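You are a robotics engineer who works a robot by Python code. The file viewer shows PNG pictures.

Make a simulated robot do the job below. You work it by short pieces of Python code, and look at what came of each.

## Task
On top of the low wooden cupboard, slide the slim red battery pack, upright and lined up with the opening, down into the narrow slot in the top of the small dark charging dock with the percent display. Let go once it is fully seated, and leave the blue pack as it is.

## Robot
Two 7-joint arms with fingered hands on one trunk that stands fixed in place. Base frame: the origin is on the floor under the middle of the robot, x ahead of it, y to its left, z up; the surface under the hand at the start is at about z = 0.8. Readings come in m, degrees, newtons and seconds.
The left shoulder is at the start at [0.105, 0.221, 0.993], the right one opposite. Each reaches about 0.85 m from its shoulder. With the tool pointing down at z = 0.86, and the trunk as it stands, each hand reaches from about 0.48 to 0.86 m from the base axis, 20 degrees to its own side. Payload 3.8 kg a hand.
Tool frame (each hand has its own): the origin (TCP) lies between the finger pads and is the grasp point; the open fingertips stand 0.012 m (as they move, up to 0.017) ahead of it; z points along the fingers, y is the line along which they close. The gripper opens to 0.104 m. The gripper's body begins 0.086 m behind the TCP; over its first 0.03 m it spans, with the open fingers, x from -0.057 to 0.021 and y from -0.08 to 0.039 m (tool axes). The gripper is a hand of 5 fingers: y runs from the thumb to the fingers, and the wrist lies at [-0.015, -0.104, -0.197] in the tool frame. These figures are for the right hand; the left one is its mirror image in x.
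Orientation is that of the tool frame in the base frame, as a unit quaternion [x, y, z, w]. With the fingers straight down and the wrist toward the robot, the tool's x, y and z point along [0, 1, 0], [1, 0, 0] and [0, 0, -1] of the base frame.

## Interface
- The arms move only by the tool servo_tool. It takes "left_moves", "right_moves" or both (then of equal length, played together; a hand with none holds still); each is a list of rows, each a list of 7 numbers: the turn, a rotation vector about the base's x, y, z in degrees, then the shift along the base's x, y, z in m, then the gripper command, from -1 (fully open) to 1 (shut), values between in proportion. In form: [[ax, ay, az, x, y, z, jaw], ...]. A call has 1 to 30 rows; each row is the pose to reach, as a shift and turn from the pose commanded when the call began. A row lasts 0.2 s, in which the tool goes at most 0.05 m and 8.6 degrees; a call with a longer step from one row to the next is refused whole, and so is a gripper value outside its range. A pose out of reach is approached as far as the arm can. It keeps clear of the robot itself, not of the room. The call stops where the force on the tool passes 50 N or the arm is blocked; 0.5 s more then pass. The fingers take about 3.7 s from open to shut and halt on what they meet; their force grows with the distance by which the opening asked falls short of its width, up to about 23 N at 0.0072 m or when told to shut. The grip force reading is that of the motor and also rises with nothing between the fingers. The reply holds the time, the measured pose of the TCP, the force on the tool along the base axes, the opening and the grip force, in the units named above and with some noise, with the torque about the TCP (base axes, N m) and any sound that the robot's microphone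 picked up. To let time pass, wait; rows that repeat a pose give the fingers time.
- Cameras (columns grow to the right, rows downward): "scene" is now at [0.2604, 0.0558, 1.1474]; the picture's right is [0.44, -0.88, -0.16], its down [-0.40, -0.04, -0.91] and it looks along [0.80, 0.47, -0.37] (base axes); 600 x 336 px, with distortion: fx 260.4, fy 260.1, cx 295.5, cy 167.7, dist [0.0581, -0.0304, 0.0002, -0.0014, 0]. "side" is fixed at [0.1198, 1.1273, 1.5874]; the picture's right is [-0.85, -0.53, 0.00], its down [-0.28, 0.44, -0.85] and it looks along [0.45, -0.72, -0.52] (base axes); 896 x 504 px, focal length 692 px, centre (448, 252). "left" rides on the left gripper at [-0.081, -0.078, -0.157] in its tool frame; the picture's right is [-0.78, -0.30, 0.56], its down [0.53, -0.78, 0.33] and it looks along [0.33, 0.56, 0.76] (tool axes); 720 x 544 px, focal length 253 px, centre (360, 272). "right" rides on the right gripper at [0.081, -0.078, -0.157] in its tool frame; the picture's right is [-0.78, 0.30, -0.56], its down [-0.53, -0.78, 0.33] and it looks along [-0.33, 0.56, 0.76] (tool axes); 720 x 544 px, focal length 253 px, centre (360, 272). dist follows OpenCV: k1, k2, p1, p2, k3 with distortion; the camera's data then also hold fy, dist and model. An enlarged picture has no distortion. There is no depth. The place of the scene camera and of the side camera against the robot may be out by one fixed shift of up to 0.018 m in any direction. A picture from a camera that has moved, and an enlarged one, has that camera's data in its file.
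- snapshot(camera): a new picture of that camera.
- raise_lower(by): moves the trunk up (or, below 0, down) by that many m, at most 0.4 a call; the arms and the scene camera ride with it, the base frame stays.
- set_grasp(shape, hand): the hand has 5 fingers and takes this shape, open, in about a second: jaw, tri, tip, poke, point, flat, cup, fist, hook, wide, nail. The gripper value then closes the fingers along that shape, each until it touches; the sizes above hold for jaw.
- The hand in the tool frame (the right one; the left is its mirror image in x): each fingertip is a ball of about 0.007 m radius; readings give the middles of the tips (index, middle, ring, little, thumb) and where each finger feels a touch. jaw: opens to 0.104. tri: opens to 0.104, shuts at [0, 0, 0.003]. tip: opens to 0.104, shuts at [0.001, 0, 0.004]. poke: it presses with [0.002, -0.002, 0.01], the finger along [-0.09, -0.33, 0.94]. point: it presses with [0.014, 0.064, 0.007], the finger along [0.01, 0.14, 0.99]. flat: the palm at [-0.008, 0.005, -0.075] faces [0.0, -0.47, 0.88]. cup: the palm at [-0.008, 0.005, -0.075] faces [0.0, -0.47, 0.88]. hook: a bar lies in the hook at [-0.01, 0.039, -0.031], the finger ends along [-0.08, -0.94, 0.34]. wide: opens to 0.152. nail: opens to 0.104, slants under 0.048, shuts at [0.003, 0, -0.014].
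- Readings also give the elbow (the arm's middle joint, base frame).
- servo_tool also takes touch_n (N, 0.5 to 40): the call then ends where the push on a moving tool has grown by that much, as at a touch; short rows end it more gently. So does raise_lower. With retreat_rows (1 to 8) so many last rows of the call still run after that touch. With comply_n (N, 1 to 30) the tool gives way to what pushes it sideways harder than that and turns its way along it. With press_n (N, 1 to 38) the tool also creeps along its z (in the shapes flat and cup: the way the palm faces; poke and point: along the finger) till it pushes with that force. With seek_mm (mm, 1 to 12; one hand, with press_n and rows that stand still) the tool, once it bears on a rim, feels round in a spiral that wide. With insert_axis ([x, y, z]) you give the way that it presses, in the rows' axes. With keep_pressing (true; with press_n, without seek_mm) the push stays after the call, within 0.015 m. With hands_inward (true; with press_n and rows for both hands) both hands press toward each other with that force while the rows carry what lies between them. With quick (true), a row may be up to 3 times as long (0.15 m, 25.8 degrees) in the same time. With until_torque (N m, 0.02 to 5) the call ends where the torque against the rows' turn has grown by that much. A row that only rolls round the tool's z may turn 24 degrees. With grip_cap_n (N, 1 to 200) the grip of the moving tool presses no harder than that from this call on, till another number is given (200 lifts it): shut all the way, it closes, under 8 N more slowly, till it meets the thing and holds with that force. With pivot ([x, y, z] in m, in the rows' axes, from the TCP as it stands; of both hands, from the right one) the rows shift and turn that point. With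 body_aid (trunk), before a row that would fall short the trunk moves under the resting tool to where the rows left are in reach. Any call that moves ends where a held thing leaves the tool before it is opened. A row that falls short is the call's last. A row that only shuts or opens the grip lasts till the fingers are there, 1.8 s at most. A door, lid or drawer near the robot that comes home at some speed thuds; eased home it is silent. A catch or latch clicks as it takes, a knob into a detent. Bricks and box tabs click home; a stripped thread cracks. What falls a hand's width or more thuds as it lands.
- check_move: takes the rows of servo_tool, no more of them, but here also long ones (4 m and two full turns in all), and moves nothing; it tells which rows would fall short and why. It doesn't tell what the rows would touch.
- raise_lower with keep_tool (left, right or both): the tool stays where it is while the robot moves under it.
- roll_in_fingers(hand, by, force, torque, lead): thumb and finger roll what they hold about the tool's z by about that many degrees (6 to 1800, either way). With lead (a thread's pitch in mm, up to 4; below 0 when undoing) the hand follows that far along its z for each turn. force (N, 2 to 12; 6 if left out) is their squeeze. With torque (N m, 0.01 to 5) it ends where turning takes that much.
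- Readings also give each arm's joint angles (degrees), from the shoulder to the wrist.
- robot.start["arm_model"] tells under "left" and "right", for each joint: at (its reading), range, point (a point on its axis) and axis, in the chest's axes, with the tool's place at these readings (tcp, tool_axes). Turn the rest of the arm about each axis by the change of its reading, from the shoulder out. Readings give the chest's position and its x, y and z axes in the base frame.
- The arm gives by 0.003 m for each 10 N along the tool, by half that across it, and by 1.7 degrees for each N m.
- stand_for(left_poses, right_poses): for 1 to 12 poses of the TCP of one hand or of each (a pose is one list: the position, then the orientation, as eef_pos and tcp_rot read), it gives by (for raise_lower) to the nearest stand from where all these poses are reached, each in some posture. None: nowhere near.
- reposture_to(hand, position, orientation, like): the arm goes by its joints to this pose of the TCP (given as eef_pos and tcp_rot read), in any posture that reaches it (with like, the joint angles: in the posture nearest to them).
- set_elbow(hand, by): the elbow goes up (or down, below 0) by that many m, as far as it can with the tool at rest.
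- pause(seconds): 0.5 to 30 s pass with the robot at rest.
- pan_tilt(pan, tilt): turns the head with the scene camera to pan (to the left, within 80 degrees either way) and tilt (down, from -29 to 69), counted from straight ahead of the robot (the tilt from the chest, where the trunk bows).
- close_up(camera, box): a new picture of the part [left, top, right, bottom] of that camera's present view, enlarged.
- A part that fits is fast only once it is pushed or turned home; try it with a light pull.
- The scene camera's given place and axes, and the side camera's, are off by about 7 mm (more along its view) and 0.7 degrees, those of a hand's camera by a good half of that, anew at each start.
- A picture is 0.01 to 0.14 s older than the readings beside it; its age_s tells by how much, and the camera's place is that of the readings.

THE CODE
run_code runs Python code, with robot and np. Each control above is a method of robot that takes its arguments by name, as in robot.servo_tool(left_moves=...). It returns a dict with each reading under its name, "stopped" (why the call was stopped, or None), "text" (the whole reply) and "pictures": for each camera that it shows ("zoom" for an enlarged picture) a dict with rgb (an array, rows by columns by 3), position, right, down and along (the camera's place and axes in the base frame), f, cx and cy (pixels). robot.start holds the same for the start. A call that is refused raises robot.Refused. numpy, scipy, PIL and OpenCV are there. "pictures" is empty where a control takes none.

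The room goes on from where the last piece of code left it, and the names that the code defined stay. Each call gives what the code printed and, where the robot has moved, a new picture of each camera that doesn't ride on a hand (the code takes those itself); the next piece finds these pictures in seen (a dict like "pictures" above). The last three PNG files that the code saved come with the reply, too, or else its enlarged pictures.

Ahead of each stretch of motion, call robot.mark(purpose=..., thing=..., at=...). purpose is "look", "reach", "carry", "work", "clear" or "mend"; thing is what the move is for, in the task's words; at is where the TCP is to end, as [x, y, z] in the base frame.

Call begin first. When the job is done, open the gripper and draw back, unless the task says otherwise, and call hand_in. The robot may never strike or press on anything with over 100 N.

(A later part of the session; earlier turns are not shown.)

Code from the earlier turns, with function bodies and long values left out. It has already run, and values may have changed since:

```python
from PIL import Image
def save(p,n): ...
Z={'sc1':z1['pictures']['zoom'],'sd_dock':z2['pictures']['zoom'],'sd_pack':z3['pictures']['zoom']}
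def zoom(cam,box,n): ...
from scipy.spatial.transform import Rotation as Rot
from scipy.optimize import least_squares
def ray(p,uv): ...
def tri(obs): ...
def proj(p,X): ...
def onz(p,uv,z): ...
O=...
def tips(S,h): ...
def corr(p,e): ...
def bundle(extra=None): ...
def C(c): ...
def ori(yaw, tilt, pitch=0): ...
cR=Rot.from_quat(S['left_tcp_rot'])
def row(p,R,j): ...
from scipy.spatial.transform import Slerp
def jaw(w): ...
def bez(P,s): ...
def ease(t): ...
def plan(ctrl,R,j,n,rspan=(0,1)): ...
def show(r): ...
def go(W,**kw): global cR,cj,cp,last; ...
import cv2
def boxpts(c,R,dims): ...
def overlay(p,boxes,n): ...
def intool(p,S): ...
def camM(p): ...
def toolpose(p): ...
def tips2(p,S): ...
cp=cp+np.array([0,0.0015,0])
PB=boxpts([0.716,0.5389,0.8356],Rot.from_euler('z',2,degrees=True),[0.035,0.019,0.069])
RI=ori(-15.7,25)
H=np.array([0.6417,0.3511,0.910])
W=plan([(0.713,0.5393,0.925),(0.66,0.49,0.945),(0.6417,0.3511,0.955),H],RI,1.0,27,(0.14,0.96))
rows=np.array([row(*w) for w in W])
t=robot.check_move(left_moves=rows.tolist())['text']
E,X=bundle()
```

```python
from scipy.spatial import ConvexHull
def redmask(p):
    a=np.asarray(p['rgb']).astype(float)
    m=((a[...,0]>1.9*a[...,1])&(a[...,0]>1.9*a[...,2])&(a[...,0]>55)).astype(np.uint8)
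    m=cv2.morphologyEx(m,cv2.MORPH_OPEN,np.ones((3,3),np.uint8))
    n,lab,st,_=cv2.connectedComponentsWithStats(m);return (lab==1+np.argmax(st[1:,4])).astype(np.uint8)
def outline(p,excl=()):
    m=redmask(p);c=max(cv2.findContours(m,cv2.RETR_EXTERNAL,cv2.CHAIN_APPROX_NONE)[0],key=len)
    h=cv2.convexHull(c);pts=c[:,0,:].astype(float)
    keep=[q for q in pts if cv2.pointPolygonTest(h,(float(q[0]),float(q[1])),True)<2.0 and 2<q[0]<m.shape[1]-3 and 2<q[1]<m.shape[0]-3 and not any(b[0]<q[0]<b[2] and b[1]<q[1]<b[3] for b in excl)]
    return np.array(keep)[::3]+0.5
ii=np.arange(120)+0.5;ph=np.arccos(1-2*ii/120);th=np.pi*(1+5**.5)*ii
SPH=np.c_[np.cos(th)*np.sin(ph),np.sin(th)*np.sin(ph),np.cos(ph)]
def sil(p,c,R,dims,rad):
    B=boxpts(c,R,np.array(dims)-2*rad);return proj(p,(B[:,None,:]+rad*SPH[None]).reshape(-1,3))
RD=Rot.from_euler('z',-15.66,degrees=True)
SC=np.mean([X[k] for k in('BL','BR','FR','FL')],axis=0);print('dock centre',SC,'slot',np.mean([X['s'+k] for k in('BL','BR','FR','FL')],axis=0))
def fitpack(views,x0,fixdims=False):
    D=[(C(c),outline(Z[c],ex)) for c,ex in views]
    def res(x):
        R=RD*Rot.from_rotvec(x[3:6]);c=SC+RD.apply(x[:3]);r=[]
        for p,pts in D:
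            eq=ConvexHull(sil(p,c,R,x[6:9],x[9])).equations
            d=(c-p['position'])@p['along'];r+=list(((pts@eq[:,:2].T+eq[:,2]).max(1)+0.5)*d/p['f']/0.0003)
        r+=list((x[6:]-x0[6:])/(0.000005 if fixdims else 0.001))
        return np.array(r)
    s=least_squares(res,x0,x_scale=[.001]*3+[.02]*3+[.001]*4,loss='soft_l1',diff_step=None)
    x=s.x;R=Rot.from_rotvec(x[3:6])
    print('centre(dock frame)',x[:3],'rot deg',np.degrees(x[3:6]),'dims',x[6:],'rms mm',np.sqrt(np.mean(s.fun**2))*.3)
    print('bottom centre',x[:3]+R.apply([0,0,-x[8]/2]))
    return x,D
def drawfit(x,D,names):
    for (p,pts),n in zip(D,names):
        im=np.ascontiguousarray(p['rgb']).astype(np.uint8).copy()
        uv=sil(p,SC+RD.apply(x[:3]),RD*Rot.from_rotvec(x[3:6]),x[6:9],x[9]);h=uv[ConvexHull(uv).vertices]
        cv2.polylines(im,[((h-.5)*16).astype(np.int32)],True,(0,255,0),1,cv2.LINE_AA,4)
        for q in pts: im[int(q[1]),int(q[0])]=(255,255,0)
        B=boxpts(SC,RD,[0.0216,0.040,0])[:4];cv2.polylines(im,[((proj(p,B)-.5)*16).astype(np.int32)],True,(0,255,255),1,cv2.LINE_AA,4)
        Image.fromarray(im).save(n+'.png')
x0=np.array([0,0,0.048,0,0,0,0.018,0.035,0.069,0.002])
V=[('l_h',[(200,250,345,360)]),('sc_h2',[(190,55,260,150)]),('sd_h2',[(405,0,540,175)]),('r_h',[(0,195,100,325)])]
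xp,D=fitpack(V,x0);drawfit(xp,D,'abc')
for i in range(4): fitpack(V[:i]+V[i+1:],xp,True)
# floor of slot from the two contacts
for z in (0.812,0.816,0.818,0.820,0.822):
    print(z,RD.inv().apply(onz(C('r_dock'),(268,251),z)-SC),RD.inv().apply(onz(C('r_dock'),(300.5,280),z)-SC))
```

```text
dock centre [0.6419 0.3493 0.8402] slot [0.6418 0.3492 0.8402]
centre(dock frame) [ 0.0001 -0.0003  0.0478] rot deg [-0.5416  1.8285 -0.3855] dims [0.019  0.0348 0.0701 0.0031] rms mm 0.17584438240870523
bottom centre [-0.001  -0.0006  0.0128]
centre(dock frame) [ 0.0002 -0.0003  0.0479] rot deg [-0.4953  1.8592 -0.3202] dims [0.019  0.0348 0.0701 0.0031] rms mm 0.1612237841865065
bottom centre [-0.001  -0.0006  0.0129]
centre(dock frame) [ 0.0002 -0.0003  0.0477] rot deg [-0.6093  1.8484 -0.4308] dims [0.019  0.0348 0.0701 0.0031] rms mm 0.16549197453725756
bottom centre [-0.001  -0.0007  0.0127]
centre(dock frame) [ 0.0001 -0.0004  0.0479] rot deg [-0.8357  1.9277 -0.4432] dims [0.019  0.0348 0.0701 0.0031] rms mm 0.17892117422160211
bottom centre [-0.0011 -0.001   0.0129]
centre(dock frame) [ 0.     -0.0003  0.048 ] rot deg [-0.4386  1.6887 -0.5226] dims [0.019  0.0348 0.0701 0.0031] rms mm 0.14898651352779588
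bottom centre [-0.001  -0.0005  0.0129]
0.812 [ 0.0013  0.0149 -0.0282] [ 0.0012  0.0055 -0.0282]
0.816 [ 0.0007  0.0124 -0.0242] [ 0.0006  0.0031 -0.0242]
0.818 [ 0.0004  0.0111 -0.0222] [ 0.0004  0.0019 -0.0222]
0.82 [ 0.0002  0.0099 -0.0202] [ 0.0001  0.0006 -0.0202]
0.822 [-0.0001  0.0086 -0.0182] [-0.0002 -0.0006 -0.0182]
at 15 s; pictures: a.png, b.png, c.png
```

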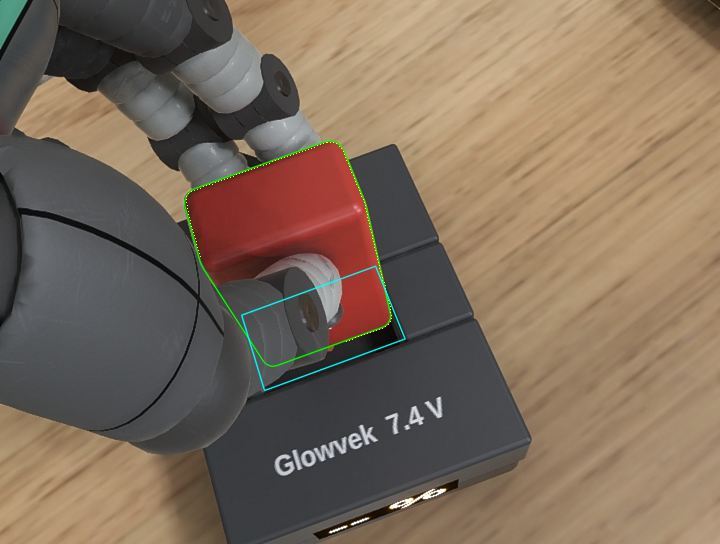

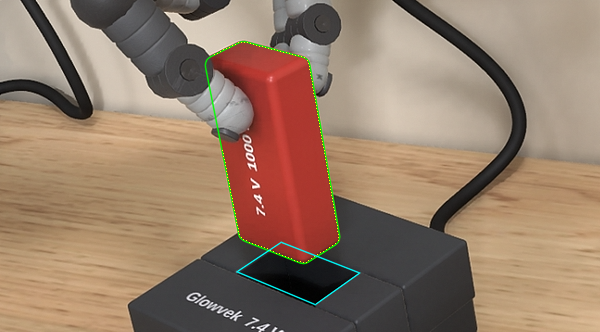

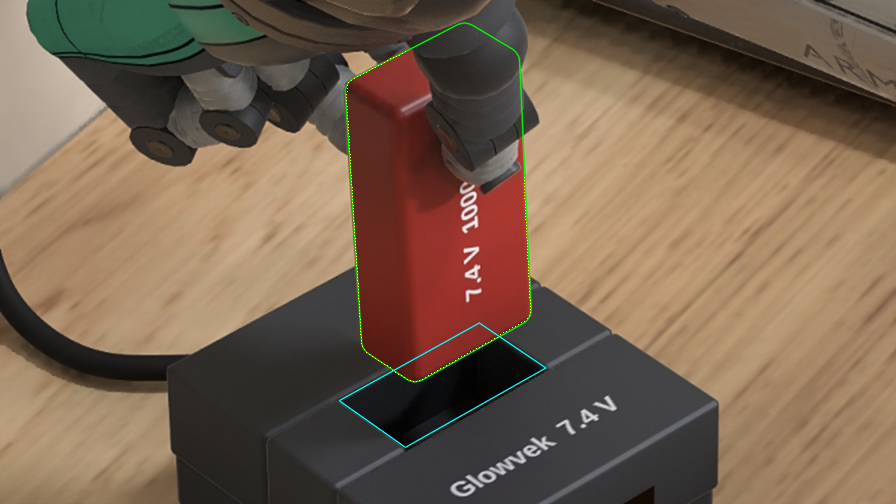

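```python
Rp=RD*Rot.from_rotvec(xp[3:6]);pc=SC+RD.apply(xp[:3])
dR=RD*Rp.inv()
tp,tR=toolpose(Z['l_h'])
newt=np.array([SC[0],SC[1],pc[2]])+dR.apply(tp-pc)
A=cp+(newt-tp);RA=dR*cR;print(tp,newt,A)
dz=[0.002,0.005,0.008,0.011,0.014,0.017,0.020,0.022,0.024,0.026,0.028,0.030,0.032,0.034,0.036,0.038,0.040]
sl=Slerp([0,1],Rot.concatenate([cR,RA]))
W=[(cp+(A-cp)*min(1,(i+1)/2)-np.array([0,0,d]),sl(min(1,(i+1)/2)),1.0) for i,d in enumerate(dz)]
robot.mark(purpose='work',thing='red battery pack into the slot of the charging dock',at=[float(A[0]),float(A[1]),0.877])
r=go(W,touch_n=4)
S4=last
Z['l_i']=zoom('left',[290,255,490,406],'a')
Z['sc_i']=zoom('scene',[215,180,345,252],'b')
Z['sd_i']=zoom('side',[350,285,510,375],'c')
print(toolpose(Z['l_i'])[0])
```

```text
[0.642  0.3503 0.9096] [0.6413 0.3507 0.9096] [0.6409 0.3514 0.91  ]
stopped stopped in row 17 (left hand): the force on the tool changed by as much as was asked; the commanded pose now lies on the row's line, as far along as the tool got
time_s: 18.9
left_eef_pos: [0.6399, 0.3495, 0.8781]
left_tcp_rot: [0.778, 0.592, -0.158, 0.141]
left_contact_force: [0.9, -0.8, -0.6]
left_moment: [-0.03, 0.01, 0.01]
left_gripper_width: 0.018
left_finger_force: 18.3
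left_shape: tri
left_fingertips: [[-0.0095, 0.0147, 0.0029], [0.009, 0.0147, 0.0036], [0.0251, -0.0058, -0.0653], [0.0367, -0.0062, -0.0698], [-0.0009, -0.0126, 0.002]]
left_touch: [[-0.0092, 0.011, 0.0029], [0.0084, 0.0105, 0.0032], -, -, [-0.0016, -0.0079, 0.0022]]
left_joint angles: [-35.8, 113.7, 52.0, 77.6, 135.7, -53.1, -12.1]
left_elbow: [0.2309, 0.4776, 1.0543]
left joints allow a turn about the tool's z of: [60.0, -120.0]
trunk travel left (down, up): [-0.093, 0.363]
chest position: [0.068, 0.0004, 1.005]
chest axes: [[0.9417, -0.0001, -0.3364], [0.0, 1.0, -0.0001], [0.3364, 0.0001, 0.9417]]
head pan, tilt: [28.2, 4.8]
stopped in row 17 (left hand): the force on the tool changed by as much as was asked; the commanded pose now lies on the row's line, as far along as the tool got
left {'position': array([0.558 , 0.3639, 1.0513]), 'right': array([-0.5228, -0.83  , -0.1946]), 'down': array([-0.6435,  0.5339, -0.5486]), 'along': array([ 0.5592, -0.1616, -0.8131]), 'f': 910.8, 'cx': 252.0, 'cy': 61.4, 'age_s': 0.049} (544, 720, 3)
scene {'position': array([0.2605, 0.0558, 1.1473]), 'right': array([ 0.4445, -0.8816, -0.1587]), 'down': array([-0.4048, -0.0396, -0.9136]), 'along': array([ 0.7991,  0.4703, -0.3745]), 'f': 1206.1, 'cx': 370.7, 'cy': -56.8, 'age_s': 0.025} (332, 600, 3)
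side {'position': array([0.1198, 1.1273, 1.5874]), 'right': array([-0.8475, -0.5309,  0.    ]), 'down': array([-0.2761,  0.4407, -0.8541]), 'along': array([ 0.4534, -0.7238, -0.5201]), 'f': 3877.2, 'cx': 548.8, 'cy': -184.8, 'age_s': 0.029} (504, 896, 3)
[0.6406 0.3509 0.8778]
at 19 s; pictures: scene, side, a.png, b.png, c.png
```

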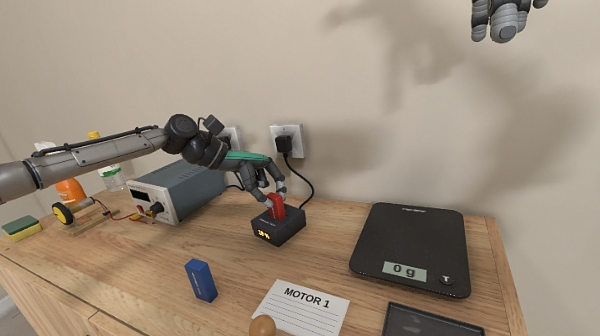

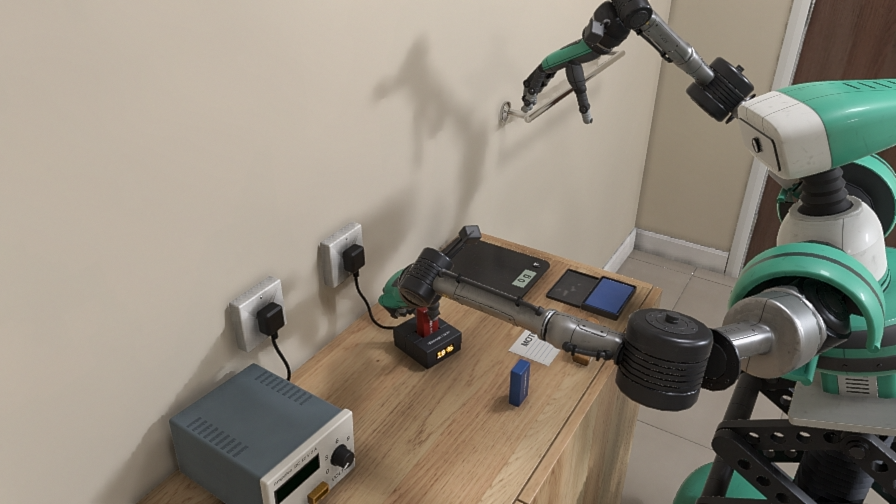

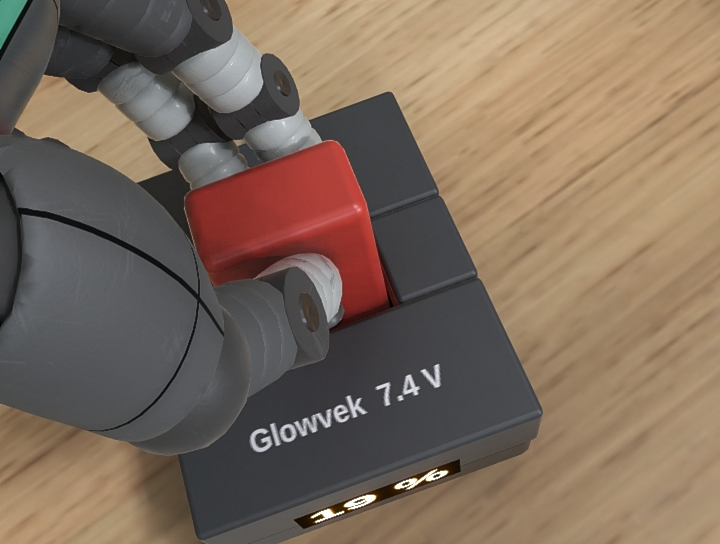

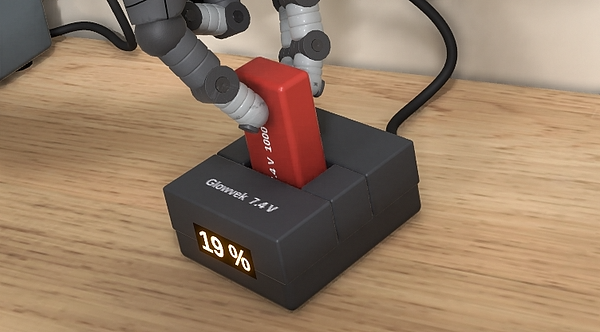

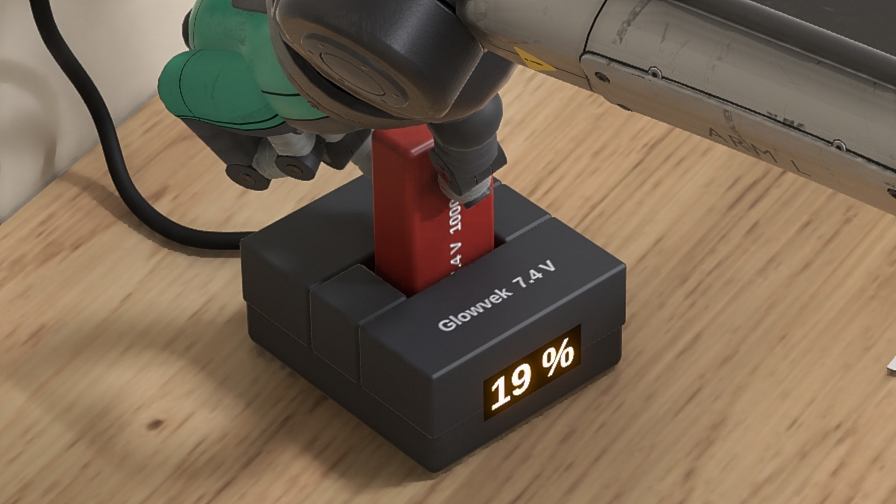

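```python
for z in (0.816,0.820,0.824,0.828): print(z,RD.inv().apply(onz(C('r_dock'),(284,200),z)-SC))
cp=toolpose(Z['l_i'])[0].copy()
robot.mark(purpose='work',thing='red battery pack, pressed home in the slot',at=[float(v) for v in cp])
r=go([(cp,cR,1.0)]*4,press_n=7,insert_axis=[0,0,-1])
Z['l_j']=zoom('left',[290,255,490,406],'a')
Z['sc_j']=zoom('scene',[215,180,345,252],'b')
Z['sd_j']=zoom('side',[350,285,510,375],'c')
print(toolpose(Z['l_j'])[0])
```

```text
0.816 [ 0.0114  0.0231 -0.0242]
0.82 [ 0.0108  0.0205 -0.0202]
0.824 [ 0.0101  0.0179 -0.0162]
0.828 [ 0.0095  0.0153 -0.0122]
stopped None
time_s: 20.1
left_eef_pos: [0.6397, 0.3493, 0.8756]
left_tcp_rot: [0.778, 0.592, -0.157, 0.142]
left_contact_force: [0.0, 0.5, 6.0]
left_mean force: [0.13, -0.21, 4.44]
left_moment: [0.0, -0.01, -0.01]
left_gripper_width: 0.0183
left_finger_force: 17.7
left_shape: tri
left_fingertips: [[-0.0095, 0.0147, 0.0029], [0.009, 0.0147, 0.0036], [0.0251, -0.0058, -0.0653], [0.0367, -0.0062, -0.0698], [-0.0009, -0.0126, 0.002]]
left_touch: [[-0.0089, 0.0103, 0.0029], [0.0089, 0.0109, 0.0032], -, -, [-0.0002, -0.0073, 0.0023]]
left_joint angles: [-36.1, 113.6, 52.1, 77.6, 135.9, -52.8, -12.4]
left_elbow: [0.2309, 0.4776, 1.0543]
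left joints allow a turn about the tool's z of: [60.0, -120.0]
trunk travel left (down, up): [-0.093, 0.363]
chest position: [0.0674, 0.0001, 1.0052]
chest axes: [[0.942, 0.0001, -0.3356], [0.0, 1.0, 0.0002], [0.3356, -0.0002, 0.942]]
head pan, tilt: [28.2, 4.8]
left {'position': array([0.5565, 0.3641, 1.0505]), 'right': array([-0.5237, -0.8286, -0.1976]), 'down': array([-0.6395,  0.5357, -0.5515]), 'along': array([ 0.5628, -0.1624, -0.8104]), 'f': 910.8, 'cx': 252.0, 'cy': 61.4, 'age_s': 0.046} (544, 720, 3)
scene {'position': array([0.2597, 0.0554, 1.1477]), 'right': array([ 0.4447, -0.8815, -0.1586]), 'down': array([-0.404 , -0.0394, -0.9139]), 'along': array([ 0.7994,  0.4705, -0.3736]), 'f': 1206.1, 'cx': 370.7, 'cy': -56.8, 'age_s': 0.022} (332, 600, 3)
side {'position': array([0.1198, 1.1273, 1.5874]), 'right': array([-0.8475, -0.5309,  0.    ]), 'down': array([-0.2761,  0.4407, -0.8541]), 'along': array([ 0.4534, -0.7238, -0.5201]), 'f': 3877.2, 'cx': 548.8, 'cy': -184.8, 'age_s': 0.026} (504, 896, 3)
[0.64   0.351  0.8774]
at 20 s; pictures: scene, side, a.png, b.png, c.png
```

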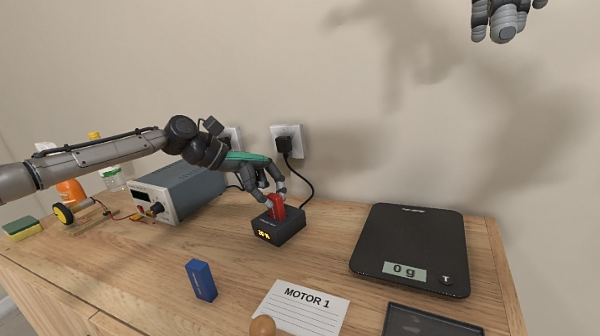

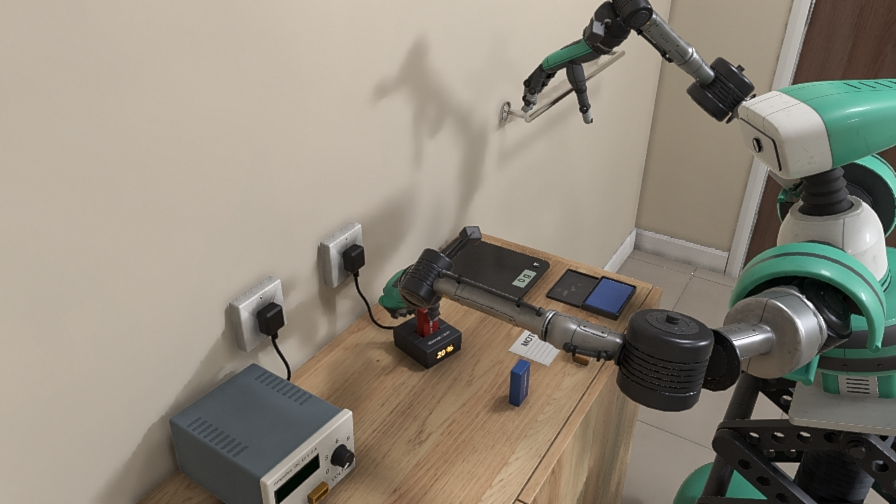

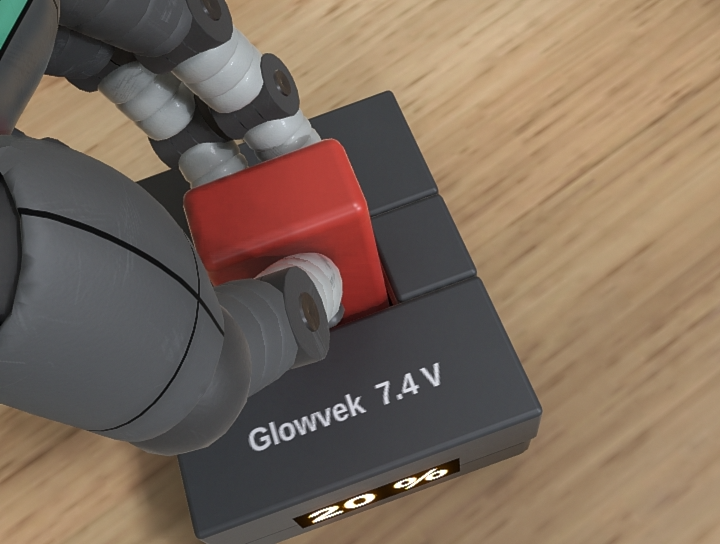

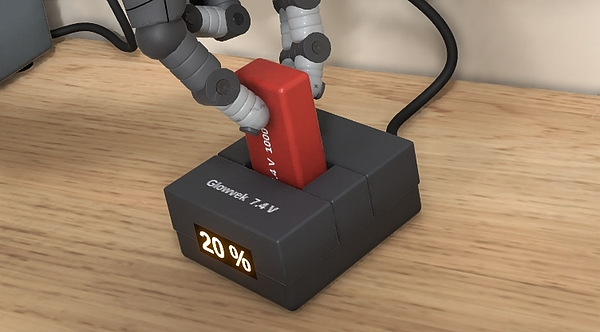

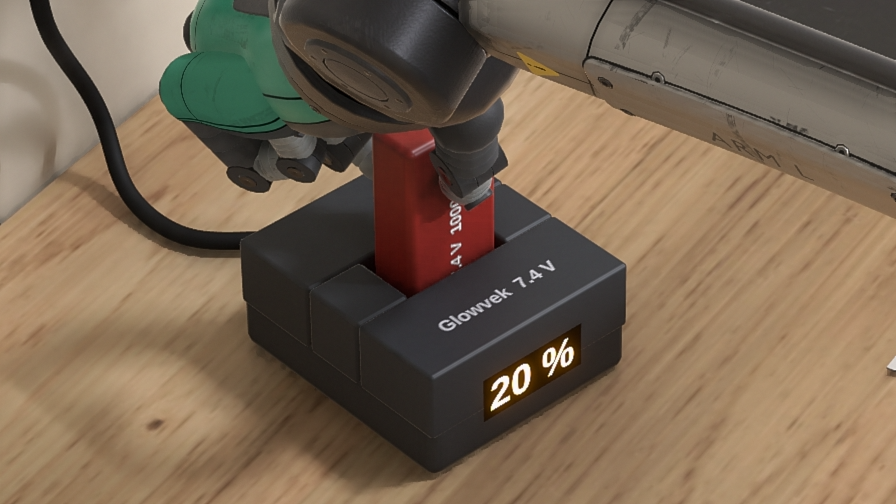

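```python
B=cp+np.array([-0.075,0.035,0.135])
robot.mark(purpose='clear',thing='red battery pack',at=[float(v) for v in B])
W=[(cp,cR,jaw(0.024)),(cp+np.array([0,0,0.001]),cR,jaw(0.032)),(cp+np.array([0,0,0.002]),cR,jaw(0.040))]
p0=cp+np.array([0,0,0.002])
n=12
W+=[(bez([p0,p0+[0,0.003,0.06],p0+[-0.005,0.02,0.11],B],ease(i/n)),cR,jaw(min(0.06,0.04+0.005*i))) for i in range(1,n+1)]
t=robot.check_move(left_moves=[row(*w) for w in W])['text'];print(t)
assert 'every row is in reach' in t
r=go(W)
Z['l_k']=zoom('left',[300,200,500,351],'a')
Z['sc_k']=zoom('scene',[215,180,345,252],'b')
Z['sd_k']=zoom('side',[350,285,510,375],'c')
```

```text
every row is in reach
left fingertips at the last pose, as now bent (base frame): [[0.577, 0.372, 1.009], [0.582, 0.388, 1.002], [0.572, 0.435, 1.056], [0.575, 0.448, 1.056], [0.552, 0.387, 1.006]]
stopped None
time_s: 24.8
left_eef_pos: [0.5647, 0.3858, 1.0093]
left_tcp_rot: [0.777, 0.593, -0.157, 0.142]
left_contact_force: [0.3, 0.1, -0.3]
left_moment: [-0.02, 0.0, 0.01]
left_gripper_width: 0.0588
left_finger_force: 0.1
left_shape: tri
left_fingertips: [[-0.0091, 0.0374, 0.0037], [0.0089, 0.0376, 0.0044], [0.0246, -0.0072, -0.0549], [0.036, -0.0076, -0.0623], [-0.0002, -0.0378, 0.0031]]
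left_joint angles: [-14.4, 104.7, 53.5, 81.9, 127.6, -73.7, -2.4]
left_elbow: [0.1756, 0.4991, 1.0614]
left joints allow a turn about the tool's z of: [70.0, -130.0]
trunk travel left (down, up): [-0.093, 0.363]
chest position: [0.068, 0.0004, 1.0051]
chest axes: [[0.9418, -0.0001, -0.3362], [0.0, 1.0, -0.0001], [0.3362, 0.0001, 0.9418]]
head pan, tilt: [28.2, 4.8]
left {'position': array([0.4814, 0.3985, 1.1809]), 'right': array([-0.5218, -0.8299, -0.1971]), 'down': array([-0.6416,  0.5341, -0.5506]), 'along': array([ 0.5622, -0.1609, -0.8111]), 'f': 910.8, 'cx': 216.0, 'cy': 259.4, 'age_s': 0.024} (544, 720, 3)
scene {'position': array([0.2604, 0.0558, 1.1474]), 'right': array([ 0.4445, -0.8816, -0.1586]), 'down': array([-0.4047, -0.0397, -0.9136]), 'along': array([ 0.7991,  0.4703, -0.3744]), 'f': 1206.1, 'cx': 370.7, 'cy': -56.8, 'age_s': 0.034} (332, 600, 3)
side {'position': array([0.1198, 1.1273, 1.5874]), 'right': array([-0.8475, -0.5309,  0.    ]), 'down': array([-0.2761,  0.4407, -0.8541]), 'along': array([ 0.4534, -0.7238, -0.5201]), 'f': 3877.2, 'cx': 548.8, 'cy': -184.8, 'age_s': 0.037} (504, 896, 3)
at 25 s; pictures: scene, side, a.png, b.png, c.png
```

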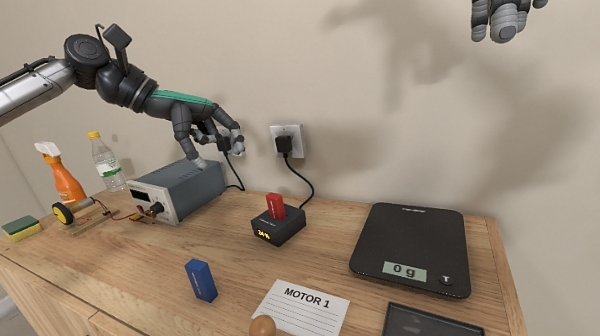

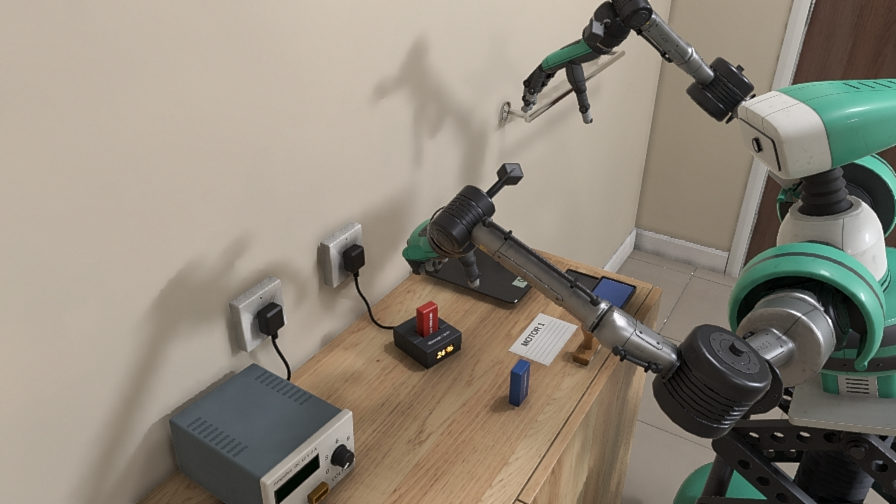

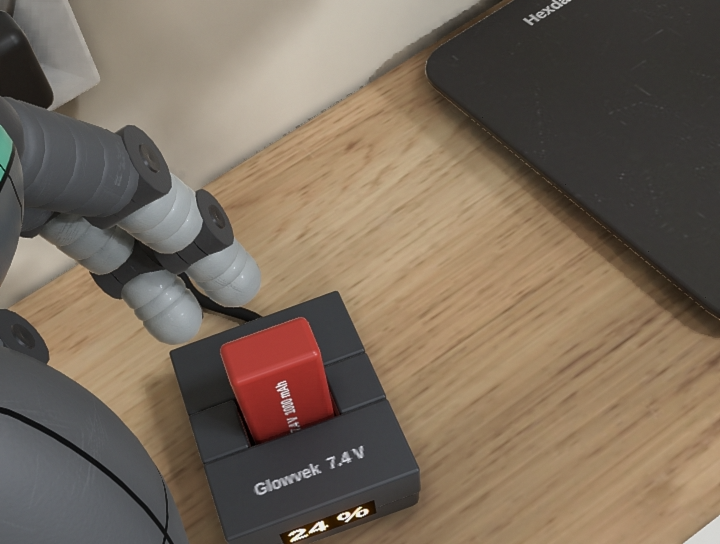

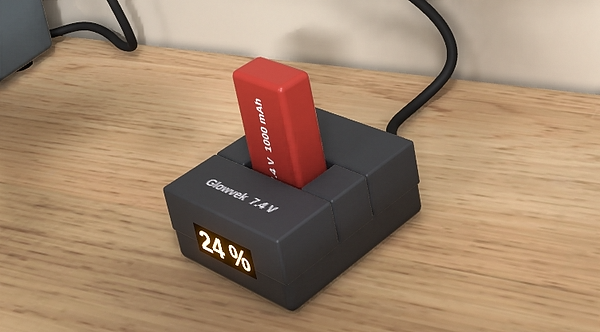

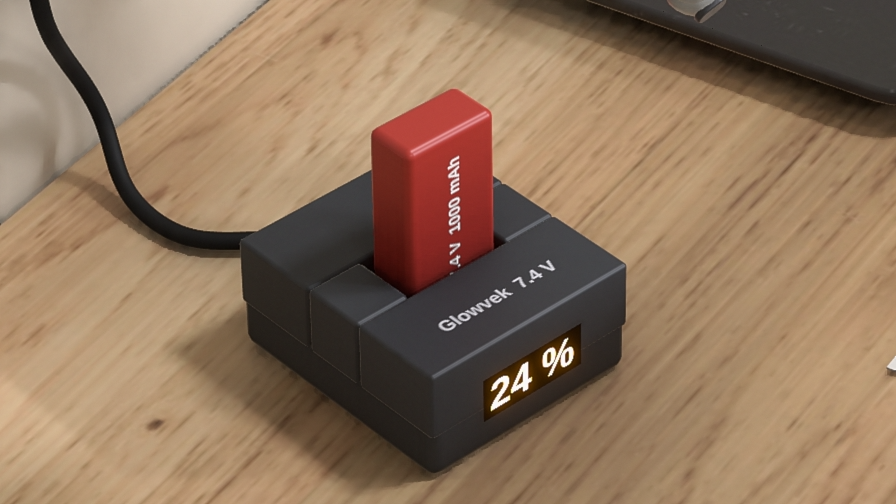

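```python
x1=xp.copy();x1[:6]=[0,0,0.016,0,0,0]
xf,D=fitpack([('l_k',[(0,405,720,544)]),('sc_k',[(0,155,600,332)]),('sd_k',[(0,235,896,504)])],x1,True)
```

```text
centre(dock frame) [-0.0003 -0.0003  0.0153] rot deg [-0.5921 -0.2742 -0.2729] dims [0.019  0.0348 0.0701 0.0031] rms mm 0.18281227705262545
bottom centre [-0.0001 -0.0007 -0.0198]
at 25 s; pictures: none, as the robot has not moved
```

Request:
hand_in()

```text
Handed in.
```

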